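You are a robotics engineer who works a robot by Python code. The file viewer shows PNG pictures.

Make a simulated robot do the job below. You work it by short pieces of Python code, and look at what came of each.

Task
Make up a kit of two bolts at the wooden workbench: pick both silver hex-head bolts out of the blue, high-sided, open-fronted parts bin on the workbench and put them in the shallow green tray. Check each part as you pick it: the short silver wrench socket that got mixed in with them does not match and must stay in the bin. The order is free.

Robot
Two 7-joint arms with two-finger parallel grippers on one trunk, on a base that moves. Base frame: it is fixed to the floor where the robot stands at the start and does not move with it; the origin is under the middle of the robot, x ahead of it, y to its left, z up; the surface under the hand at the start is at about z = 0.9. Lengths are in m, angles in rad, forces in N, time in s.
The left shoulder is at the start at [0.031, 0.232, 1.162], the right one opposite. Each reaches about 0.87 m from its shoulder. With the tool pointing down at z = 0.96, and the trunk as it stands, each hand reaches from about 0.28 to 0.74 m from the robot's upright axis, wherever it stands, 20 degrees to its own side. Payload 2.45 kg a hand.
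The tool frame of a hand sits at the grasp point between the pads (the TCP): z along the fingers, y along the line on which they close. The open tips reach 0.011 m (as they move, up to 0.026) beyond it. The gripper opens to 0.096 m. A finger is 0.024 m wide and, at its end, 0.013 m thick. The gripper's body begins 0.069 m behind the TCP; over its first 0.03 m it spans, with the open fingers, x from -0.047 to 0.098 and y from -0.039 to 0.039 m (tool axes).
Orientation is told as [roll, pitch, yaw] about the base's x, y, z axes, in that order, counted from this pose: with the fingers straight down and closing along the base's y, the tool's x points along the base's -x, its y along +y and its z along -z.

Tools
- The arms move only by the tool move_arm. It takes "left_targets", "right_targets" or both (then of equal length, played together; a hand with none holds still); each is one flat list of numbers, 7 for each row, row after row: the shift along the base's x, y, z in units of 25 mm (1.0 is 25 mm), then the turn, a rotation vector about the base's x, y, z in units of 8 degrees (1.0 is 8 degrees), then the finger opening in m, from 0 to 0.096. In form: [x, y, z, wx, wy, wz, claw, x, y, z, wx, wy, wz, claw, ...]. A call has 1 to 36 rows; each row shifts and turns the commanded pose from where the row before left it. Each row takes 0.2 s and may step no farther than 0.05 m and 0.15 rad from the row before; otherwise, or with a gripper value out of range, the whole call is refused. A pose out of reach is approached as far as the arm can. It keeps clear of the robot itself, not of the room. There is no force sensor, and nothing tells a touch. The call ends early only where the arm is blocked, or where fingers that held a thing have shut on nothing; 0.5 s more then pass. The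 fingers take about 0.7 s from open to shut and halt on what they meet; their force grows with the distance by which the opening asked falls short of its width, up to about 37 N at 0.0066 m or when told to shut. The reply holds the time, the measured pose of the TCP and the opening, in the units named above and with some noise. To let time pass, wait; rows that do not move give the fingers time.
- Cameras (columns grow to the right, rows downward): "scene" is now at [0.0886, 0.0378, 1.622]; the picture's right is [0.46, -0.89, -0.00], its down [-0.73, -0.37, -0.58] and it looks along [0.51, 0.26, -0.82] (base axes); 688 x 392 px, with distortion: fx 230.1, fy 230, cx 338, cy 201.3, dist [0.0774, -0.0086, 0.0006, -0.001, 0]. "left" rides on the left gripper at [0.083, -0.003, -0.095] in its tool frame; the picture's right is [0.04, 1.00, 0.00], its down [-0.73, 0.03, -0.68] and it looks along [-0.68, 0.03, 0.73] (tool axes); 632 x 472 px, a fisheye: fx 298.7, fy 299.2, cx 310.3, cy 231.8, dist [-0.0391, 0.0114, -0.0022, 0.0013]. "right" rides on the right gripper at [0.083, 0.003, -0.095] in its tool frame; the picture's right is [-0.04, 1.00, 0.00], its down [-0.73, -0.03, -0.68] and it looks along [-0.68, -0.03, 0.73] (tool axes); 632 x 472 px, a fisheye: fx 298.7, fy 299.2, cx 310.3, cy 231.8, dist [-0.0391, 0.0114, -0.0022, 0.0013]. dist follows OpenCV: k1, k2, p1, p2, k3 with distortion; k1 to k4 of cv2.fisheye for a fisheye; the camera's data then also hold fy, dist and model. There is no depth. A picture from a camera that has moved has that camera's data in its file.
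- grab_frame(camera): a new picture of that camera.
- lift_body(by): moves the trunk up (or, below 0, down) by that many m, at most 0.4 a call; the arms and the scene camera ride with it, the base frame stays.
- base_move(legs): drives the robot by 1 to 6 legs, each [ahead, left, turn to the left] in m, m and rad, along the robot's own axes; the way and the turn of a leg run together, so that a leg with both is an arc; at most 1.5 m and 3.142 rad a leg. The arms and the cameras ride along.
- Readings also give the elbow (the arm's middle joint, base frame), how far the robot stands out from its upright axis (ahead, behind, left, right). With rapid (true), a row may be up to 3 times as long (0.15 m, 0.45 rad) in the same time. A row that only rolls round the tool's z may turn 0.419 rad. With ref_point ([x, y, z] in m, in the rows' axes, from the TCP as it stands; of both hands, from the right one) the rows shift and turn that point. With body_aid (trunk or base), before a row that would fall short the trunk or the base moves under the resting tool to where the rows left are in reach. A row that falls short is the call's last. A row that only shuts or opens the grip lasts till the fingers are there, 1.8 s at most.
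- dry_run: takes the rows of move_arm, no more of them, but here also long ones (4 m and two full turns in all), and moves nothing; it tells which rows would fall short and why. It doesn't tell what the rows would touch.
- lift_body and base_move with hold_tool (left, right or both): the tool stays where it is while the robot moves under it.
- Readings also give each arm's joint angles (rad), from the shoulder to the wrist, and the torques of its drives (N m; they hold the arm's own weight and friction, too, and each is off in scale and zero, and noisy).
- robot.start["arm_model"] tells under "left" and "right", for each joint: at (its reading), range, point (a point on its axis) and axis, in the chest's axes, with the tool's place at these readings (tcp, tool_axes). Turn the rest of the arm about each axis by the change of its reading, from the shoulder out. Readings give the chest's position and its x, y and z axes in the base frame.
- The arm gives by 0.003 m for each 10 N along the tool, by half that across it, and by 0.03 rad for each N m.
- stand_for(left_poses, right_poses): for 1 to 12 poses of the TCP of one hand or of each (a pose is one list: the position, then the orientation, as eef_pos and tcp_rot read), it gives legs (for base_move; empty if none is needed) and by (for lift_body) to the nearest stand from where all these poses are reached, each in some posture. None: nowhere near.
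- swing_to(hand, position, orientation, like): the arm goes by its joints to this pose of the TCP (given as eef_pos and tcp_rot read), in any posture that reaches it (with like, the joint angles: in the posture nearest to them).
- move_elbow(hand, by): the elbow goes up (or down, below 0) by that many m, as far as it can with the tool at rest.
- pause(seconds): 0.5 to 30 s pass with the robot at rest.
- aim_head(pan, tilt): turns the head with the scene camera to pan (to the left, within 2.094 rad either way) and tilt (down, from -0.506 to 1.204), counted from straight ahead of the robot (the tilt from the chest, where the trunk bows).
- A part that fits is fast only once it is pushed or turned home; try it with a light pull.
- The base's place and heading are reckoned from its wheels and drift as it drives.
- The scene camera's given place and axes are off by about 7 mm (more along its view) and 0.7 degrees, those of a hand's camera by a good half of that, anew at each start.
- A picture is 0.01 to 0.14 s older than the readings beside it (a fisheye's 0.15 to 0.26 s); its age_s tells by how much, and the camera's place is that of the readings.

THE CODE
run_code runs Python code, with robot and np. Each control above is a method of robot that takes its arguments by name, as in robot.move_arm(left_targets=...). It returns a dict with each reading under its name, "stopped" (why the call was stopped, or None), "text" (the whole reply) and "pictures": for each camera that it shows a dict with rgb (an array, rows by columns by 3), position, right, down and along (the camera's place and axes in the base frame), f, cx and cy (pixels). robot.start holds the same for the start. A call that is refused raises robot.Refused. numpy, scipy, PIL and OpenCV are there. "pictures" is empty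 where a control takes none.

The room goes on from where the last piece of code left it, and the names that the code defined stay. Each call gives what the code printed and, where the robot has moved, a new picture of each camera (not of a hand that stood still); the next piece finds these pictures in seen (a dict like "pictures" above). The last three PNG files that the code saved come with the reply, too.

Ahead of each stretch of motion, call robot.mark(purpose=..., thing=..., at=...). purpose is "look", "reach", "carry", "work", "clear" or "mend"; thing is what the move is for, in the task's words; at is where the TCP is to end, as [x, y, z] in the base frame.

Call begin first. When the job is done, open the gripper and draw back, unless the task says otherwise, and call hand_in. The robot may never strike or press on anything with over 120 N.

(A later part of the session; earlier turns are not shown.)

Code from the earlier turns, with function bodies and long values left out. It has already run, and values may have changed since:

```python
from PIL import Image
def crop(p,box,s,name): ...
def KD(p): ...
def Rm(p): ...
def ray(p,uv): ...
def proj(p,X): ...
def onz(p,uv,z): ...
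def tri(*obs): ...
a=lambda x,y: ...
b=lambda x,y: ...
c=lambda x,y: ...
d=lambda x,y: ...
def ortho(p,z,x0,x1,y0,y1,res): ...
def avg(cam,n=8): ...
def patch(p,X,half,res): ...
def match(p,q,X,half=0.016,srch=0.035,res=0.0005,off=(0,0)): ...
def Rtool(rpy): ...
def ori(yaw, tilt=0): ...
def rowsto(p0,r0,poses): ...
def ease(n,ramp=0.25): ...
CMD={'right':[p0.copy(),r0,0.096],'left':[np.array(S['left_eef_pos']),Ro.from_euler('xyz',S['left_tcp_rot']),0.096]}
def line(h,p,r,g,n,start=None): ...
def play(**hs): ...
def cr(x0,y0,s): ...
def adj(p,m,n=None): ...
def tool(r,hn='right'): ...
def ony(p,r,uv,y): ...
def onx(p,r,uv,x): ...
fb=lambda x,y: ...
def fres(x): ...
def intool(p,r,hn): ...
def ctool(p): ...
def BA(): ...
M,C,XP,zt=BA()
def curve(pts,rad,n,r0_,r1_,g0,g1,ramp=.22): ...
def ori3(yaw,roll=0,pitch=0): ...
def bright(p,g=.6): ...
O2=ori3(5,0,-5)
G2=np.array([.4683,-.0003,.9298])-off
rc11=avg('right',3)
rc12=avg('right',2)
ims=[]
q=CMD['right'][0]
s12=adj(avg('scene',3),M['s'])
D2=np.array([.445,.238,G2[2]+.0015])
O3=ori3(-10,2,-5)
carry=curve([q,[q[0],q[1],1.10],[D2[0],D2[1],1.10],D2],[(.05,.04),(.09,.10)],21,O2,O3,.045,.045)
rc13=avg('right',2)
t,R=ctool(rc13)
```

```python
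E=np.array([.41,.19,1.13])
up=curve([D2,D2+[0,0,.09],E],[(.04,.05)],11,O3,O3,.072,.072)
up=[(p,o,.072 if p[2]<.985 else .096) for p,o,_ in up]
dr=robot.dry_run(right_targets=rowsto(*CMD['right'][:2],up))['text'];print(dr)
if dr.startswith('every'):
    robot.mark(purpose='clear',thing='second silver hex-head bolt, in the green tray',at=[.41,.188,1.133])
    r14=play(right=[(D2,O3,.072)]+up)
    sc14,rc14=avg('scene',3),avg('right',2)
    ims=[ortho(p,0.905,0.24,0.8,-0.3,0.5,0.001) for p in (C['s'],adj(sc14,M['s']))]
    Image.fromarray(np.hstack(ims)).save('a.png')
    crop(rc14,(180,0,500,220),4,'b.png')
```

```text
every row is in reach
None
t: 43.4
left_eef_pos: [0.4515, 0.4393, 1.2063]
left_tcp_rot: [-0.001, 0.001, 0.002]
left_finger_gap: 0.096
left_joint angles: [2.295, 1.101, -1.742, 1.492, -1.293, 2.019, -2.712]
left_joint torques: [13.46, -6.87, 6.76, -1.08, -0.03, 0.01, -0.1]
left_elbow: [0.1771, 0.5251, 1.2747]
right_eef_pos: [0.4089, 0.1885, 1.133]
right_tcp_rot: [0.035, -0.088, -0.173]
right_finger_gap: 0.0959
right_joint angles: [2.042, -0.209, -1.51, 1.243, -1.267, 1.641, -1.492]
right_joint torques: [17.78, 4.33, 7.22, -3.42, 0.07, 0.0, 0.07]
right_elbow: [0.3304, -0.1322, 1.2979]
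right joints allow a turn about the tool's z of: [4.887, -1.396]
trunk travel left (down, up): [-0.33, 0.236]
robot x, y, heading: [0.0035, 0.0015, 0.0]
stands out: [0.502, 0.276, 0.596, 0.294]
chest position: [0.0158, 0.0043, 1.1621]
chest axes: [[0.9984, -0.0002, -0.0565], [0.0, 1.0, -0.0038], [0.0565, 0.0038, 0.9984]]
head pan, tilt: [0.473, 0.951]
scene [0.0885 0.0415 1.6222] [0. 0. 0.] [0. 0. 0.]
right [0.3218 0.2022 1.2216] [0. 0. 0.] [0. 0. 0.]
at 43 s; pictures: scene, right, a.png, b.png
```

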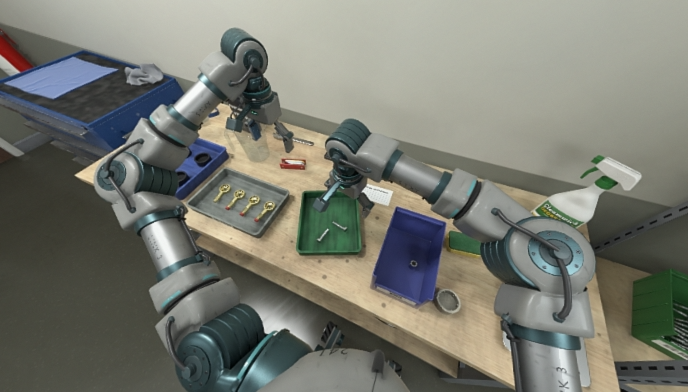

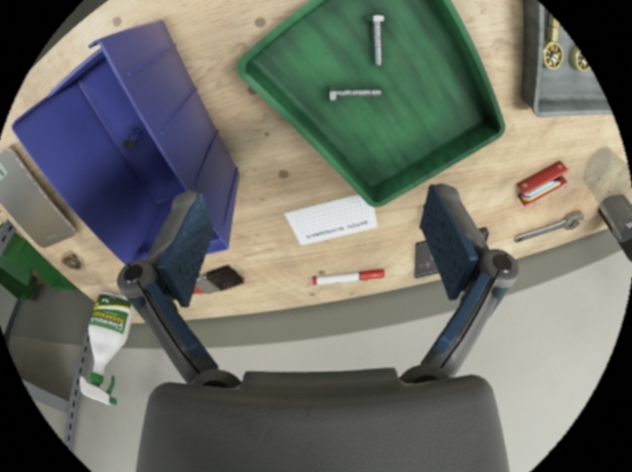

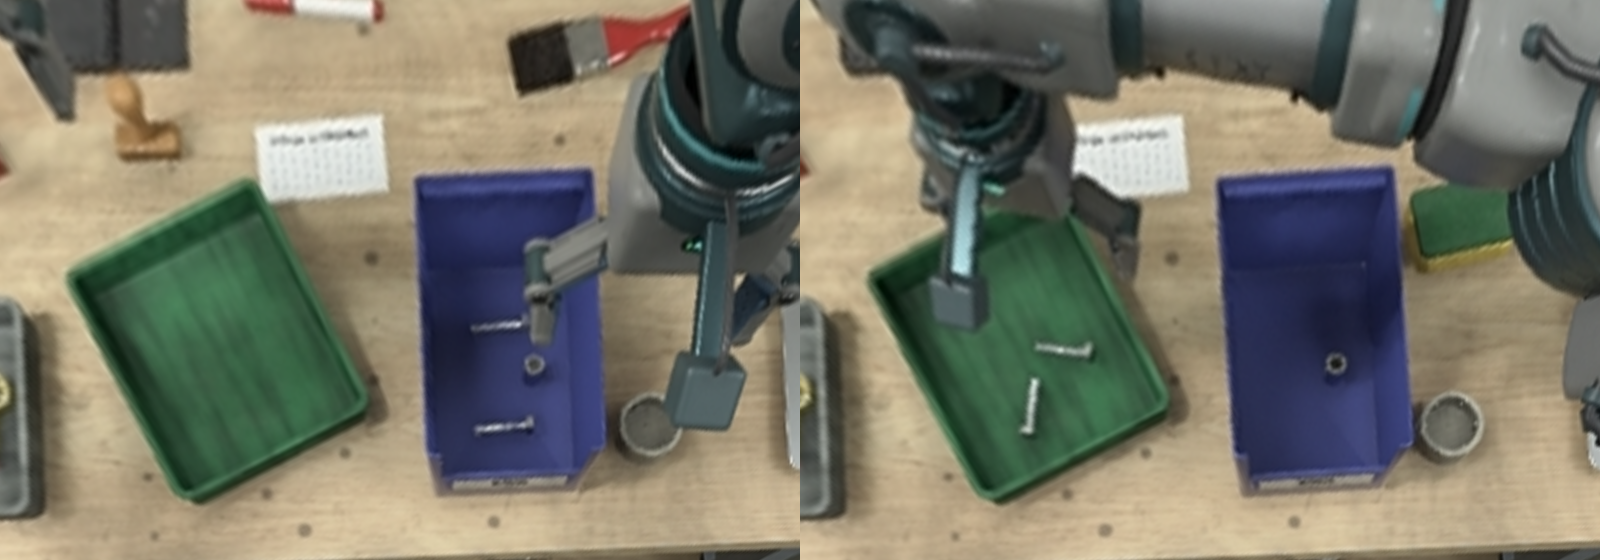

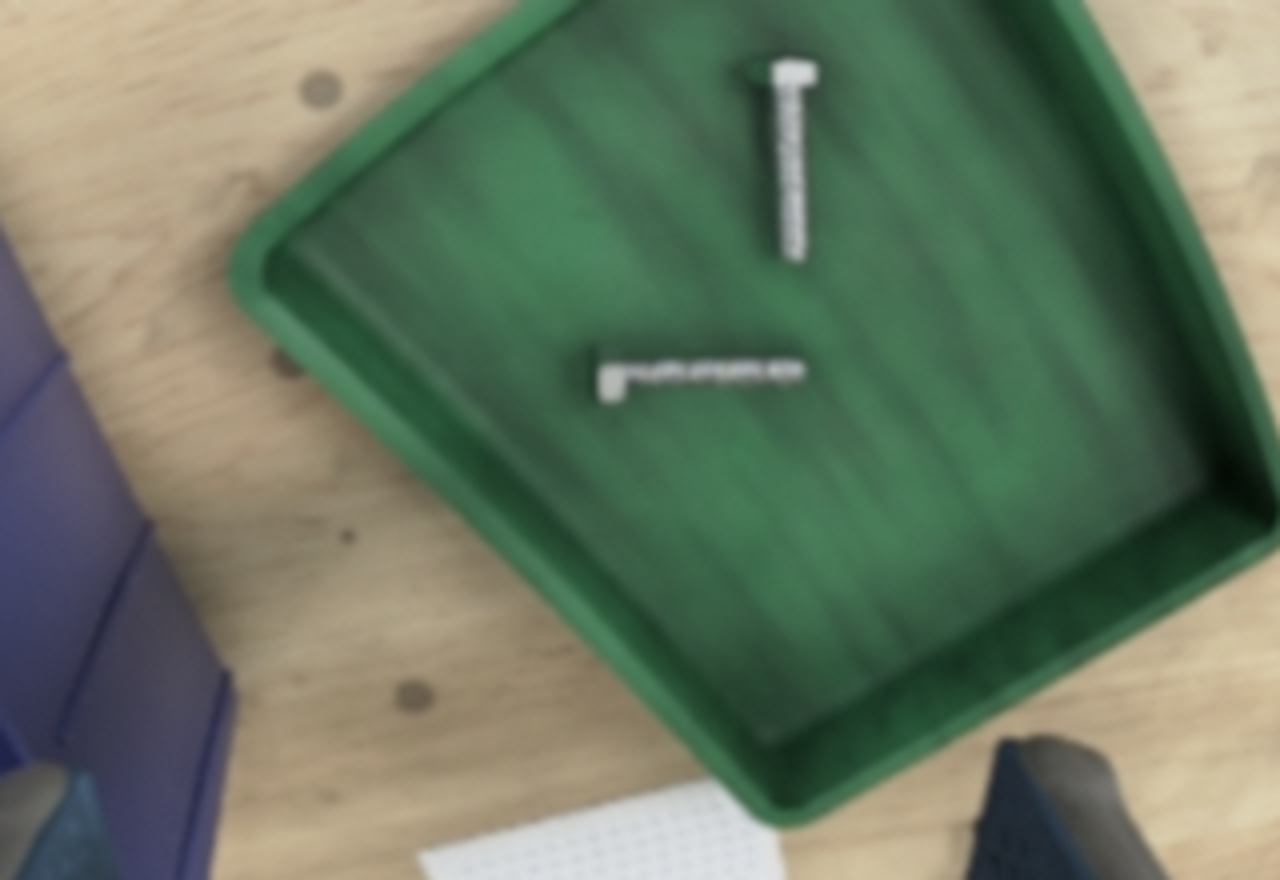

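Request:
hand_in()

```text
Handed in.
```

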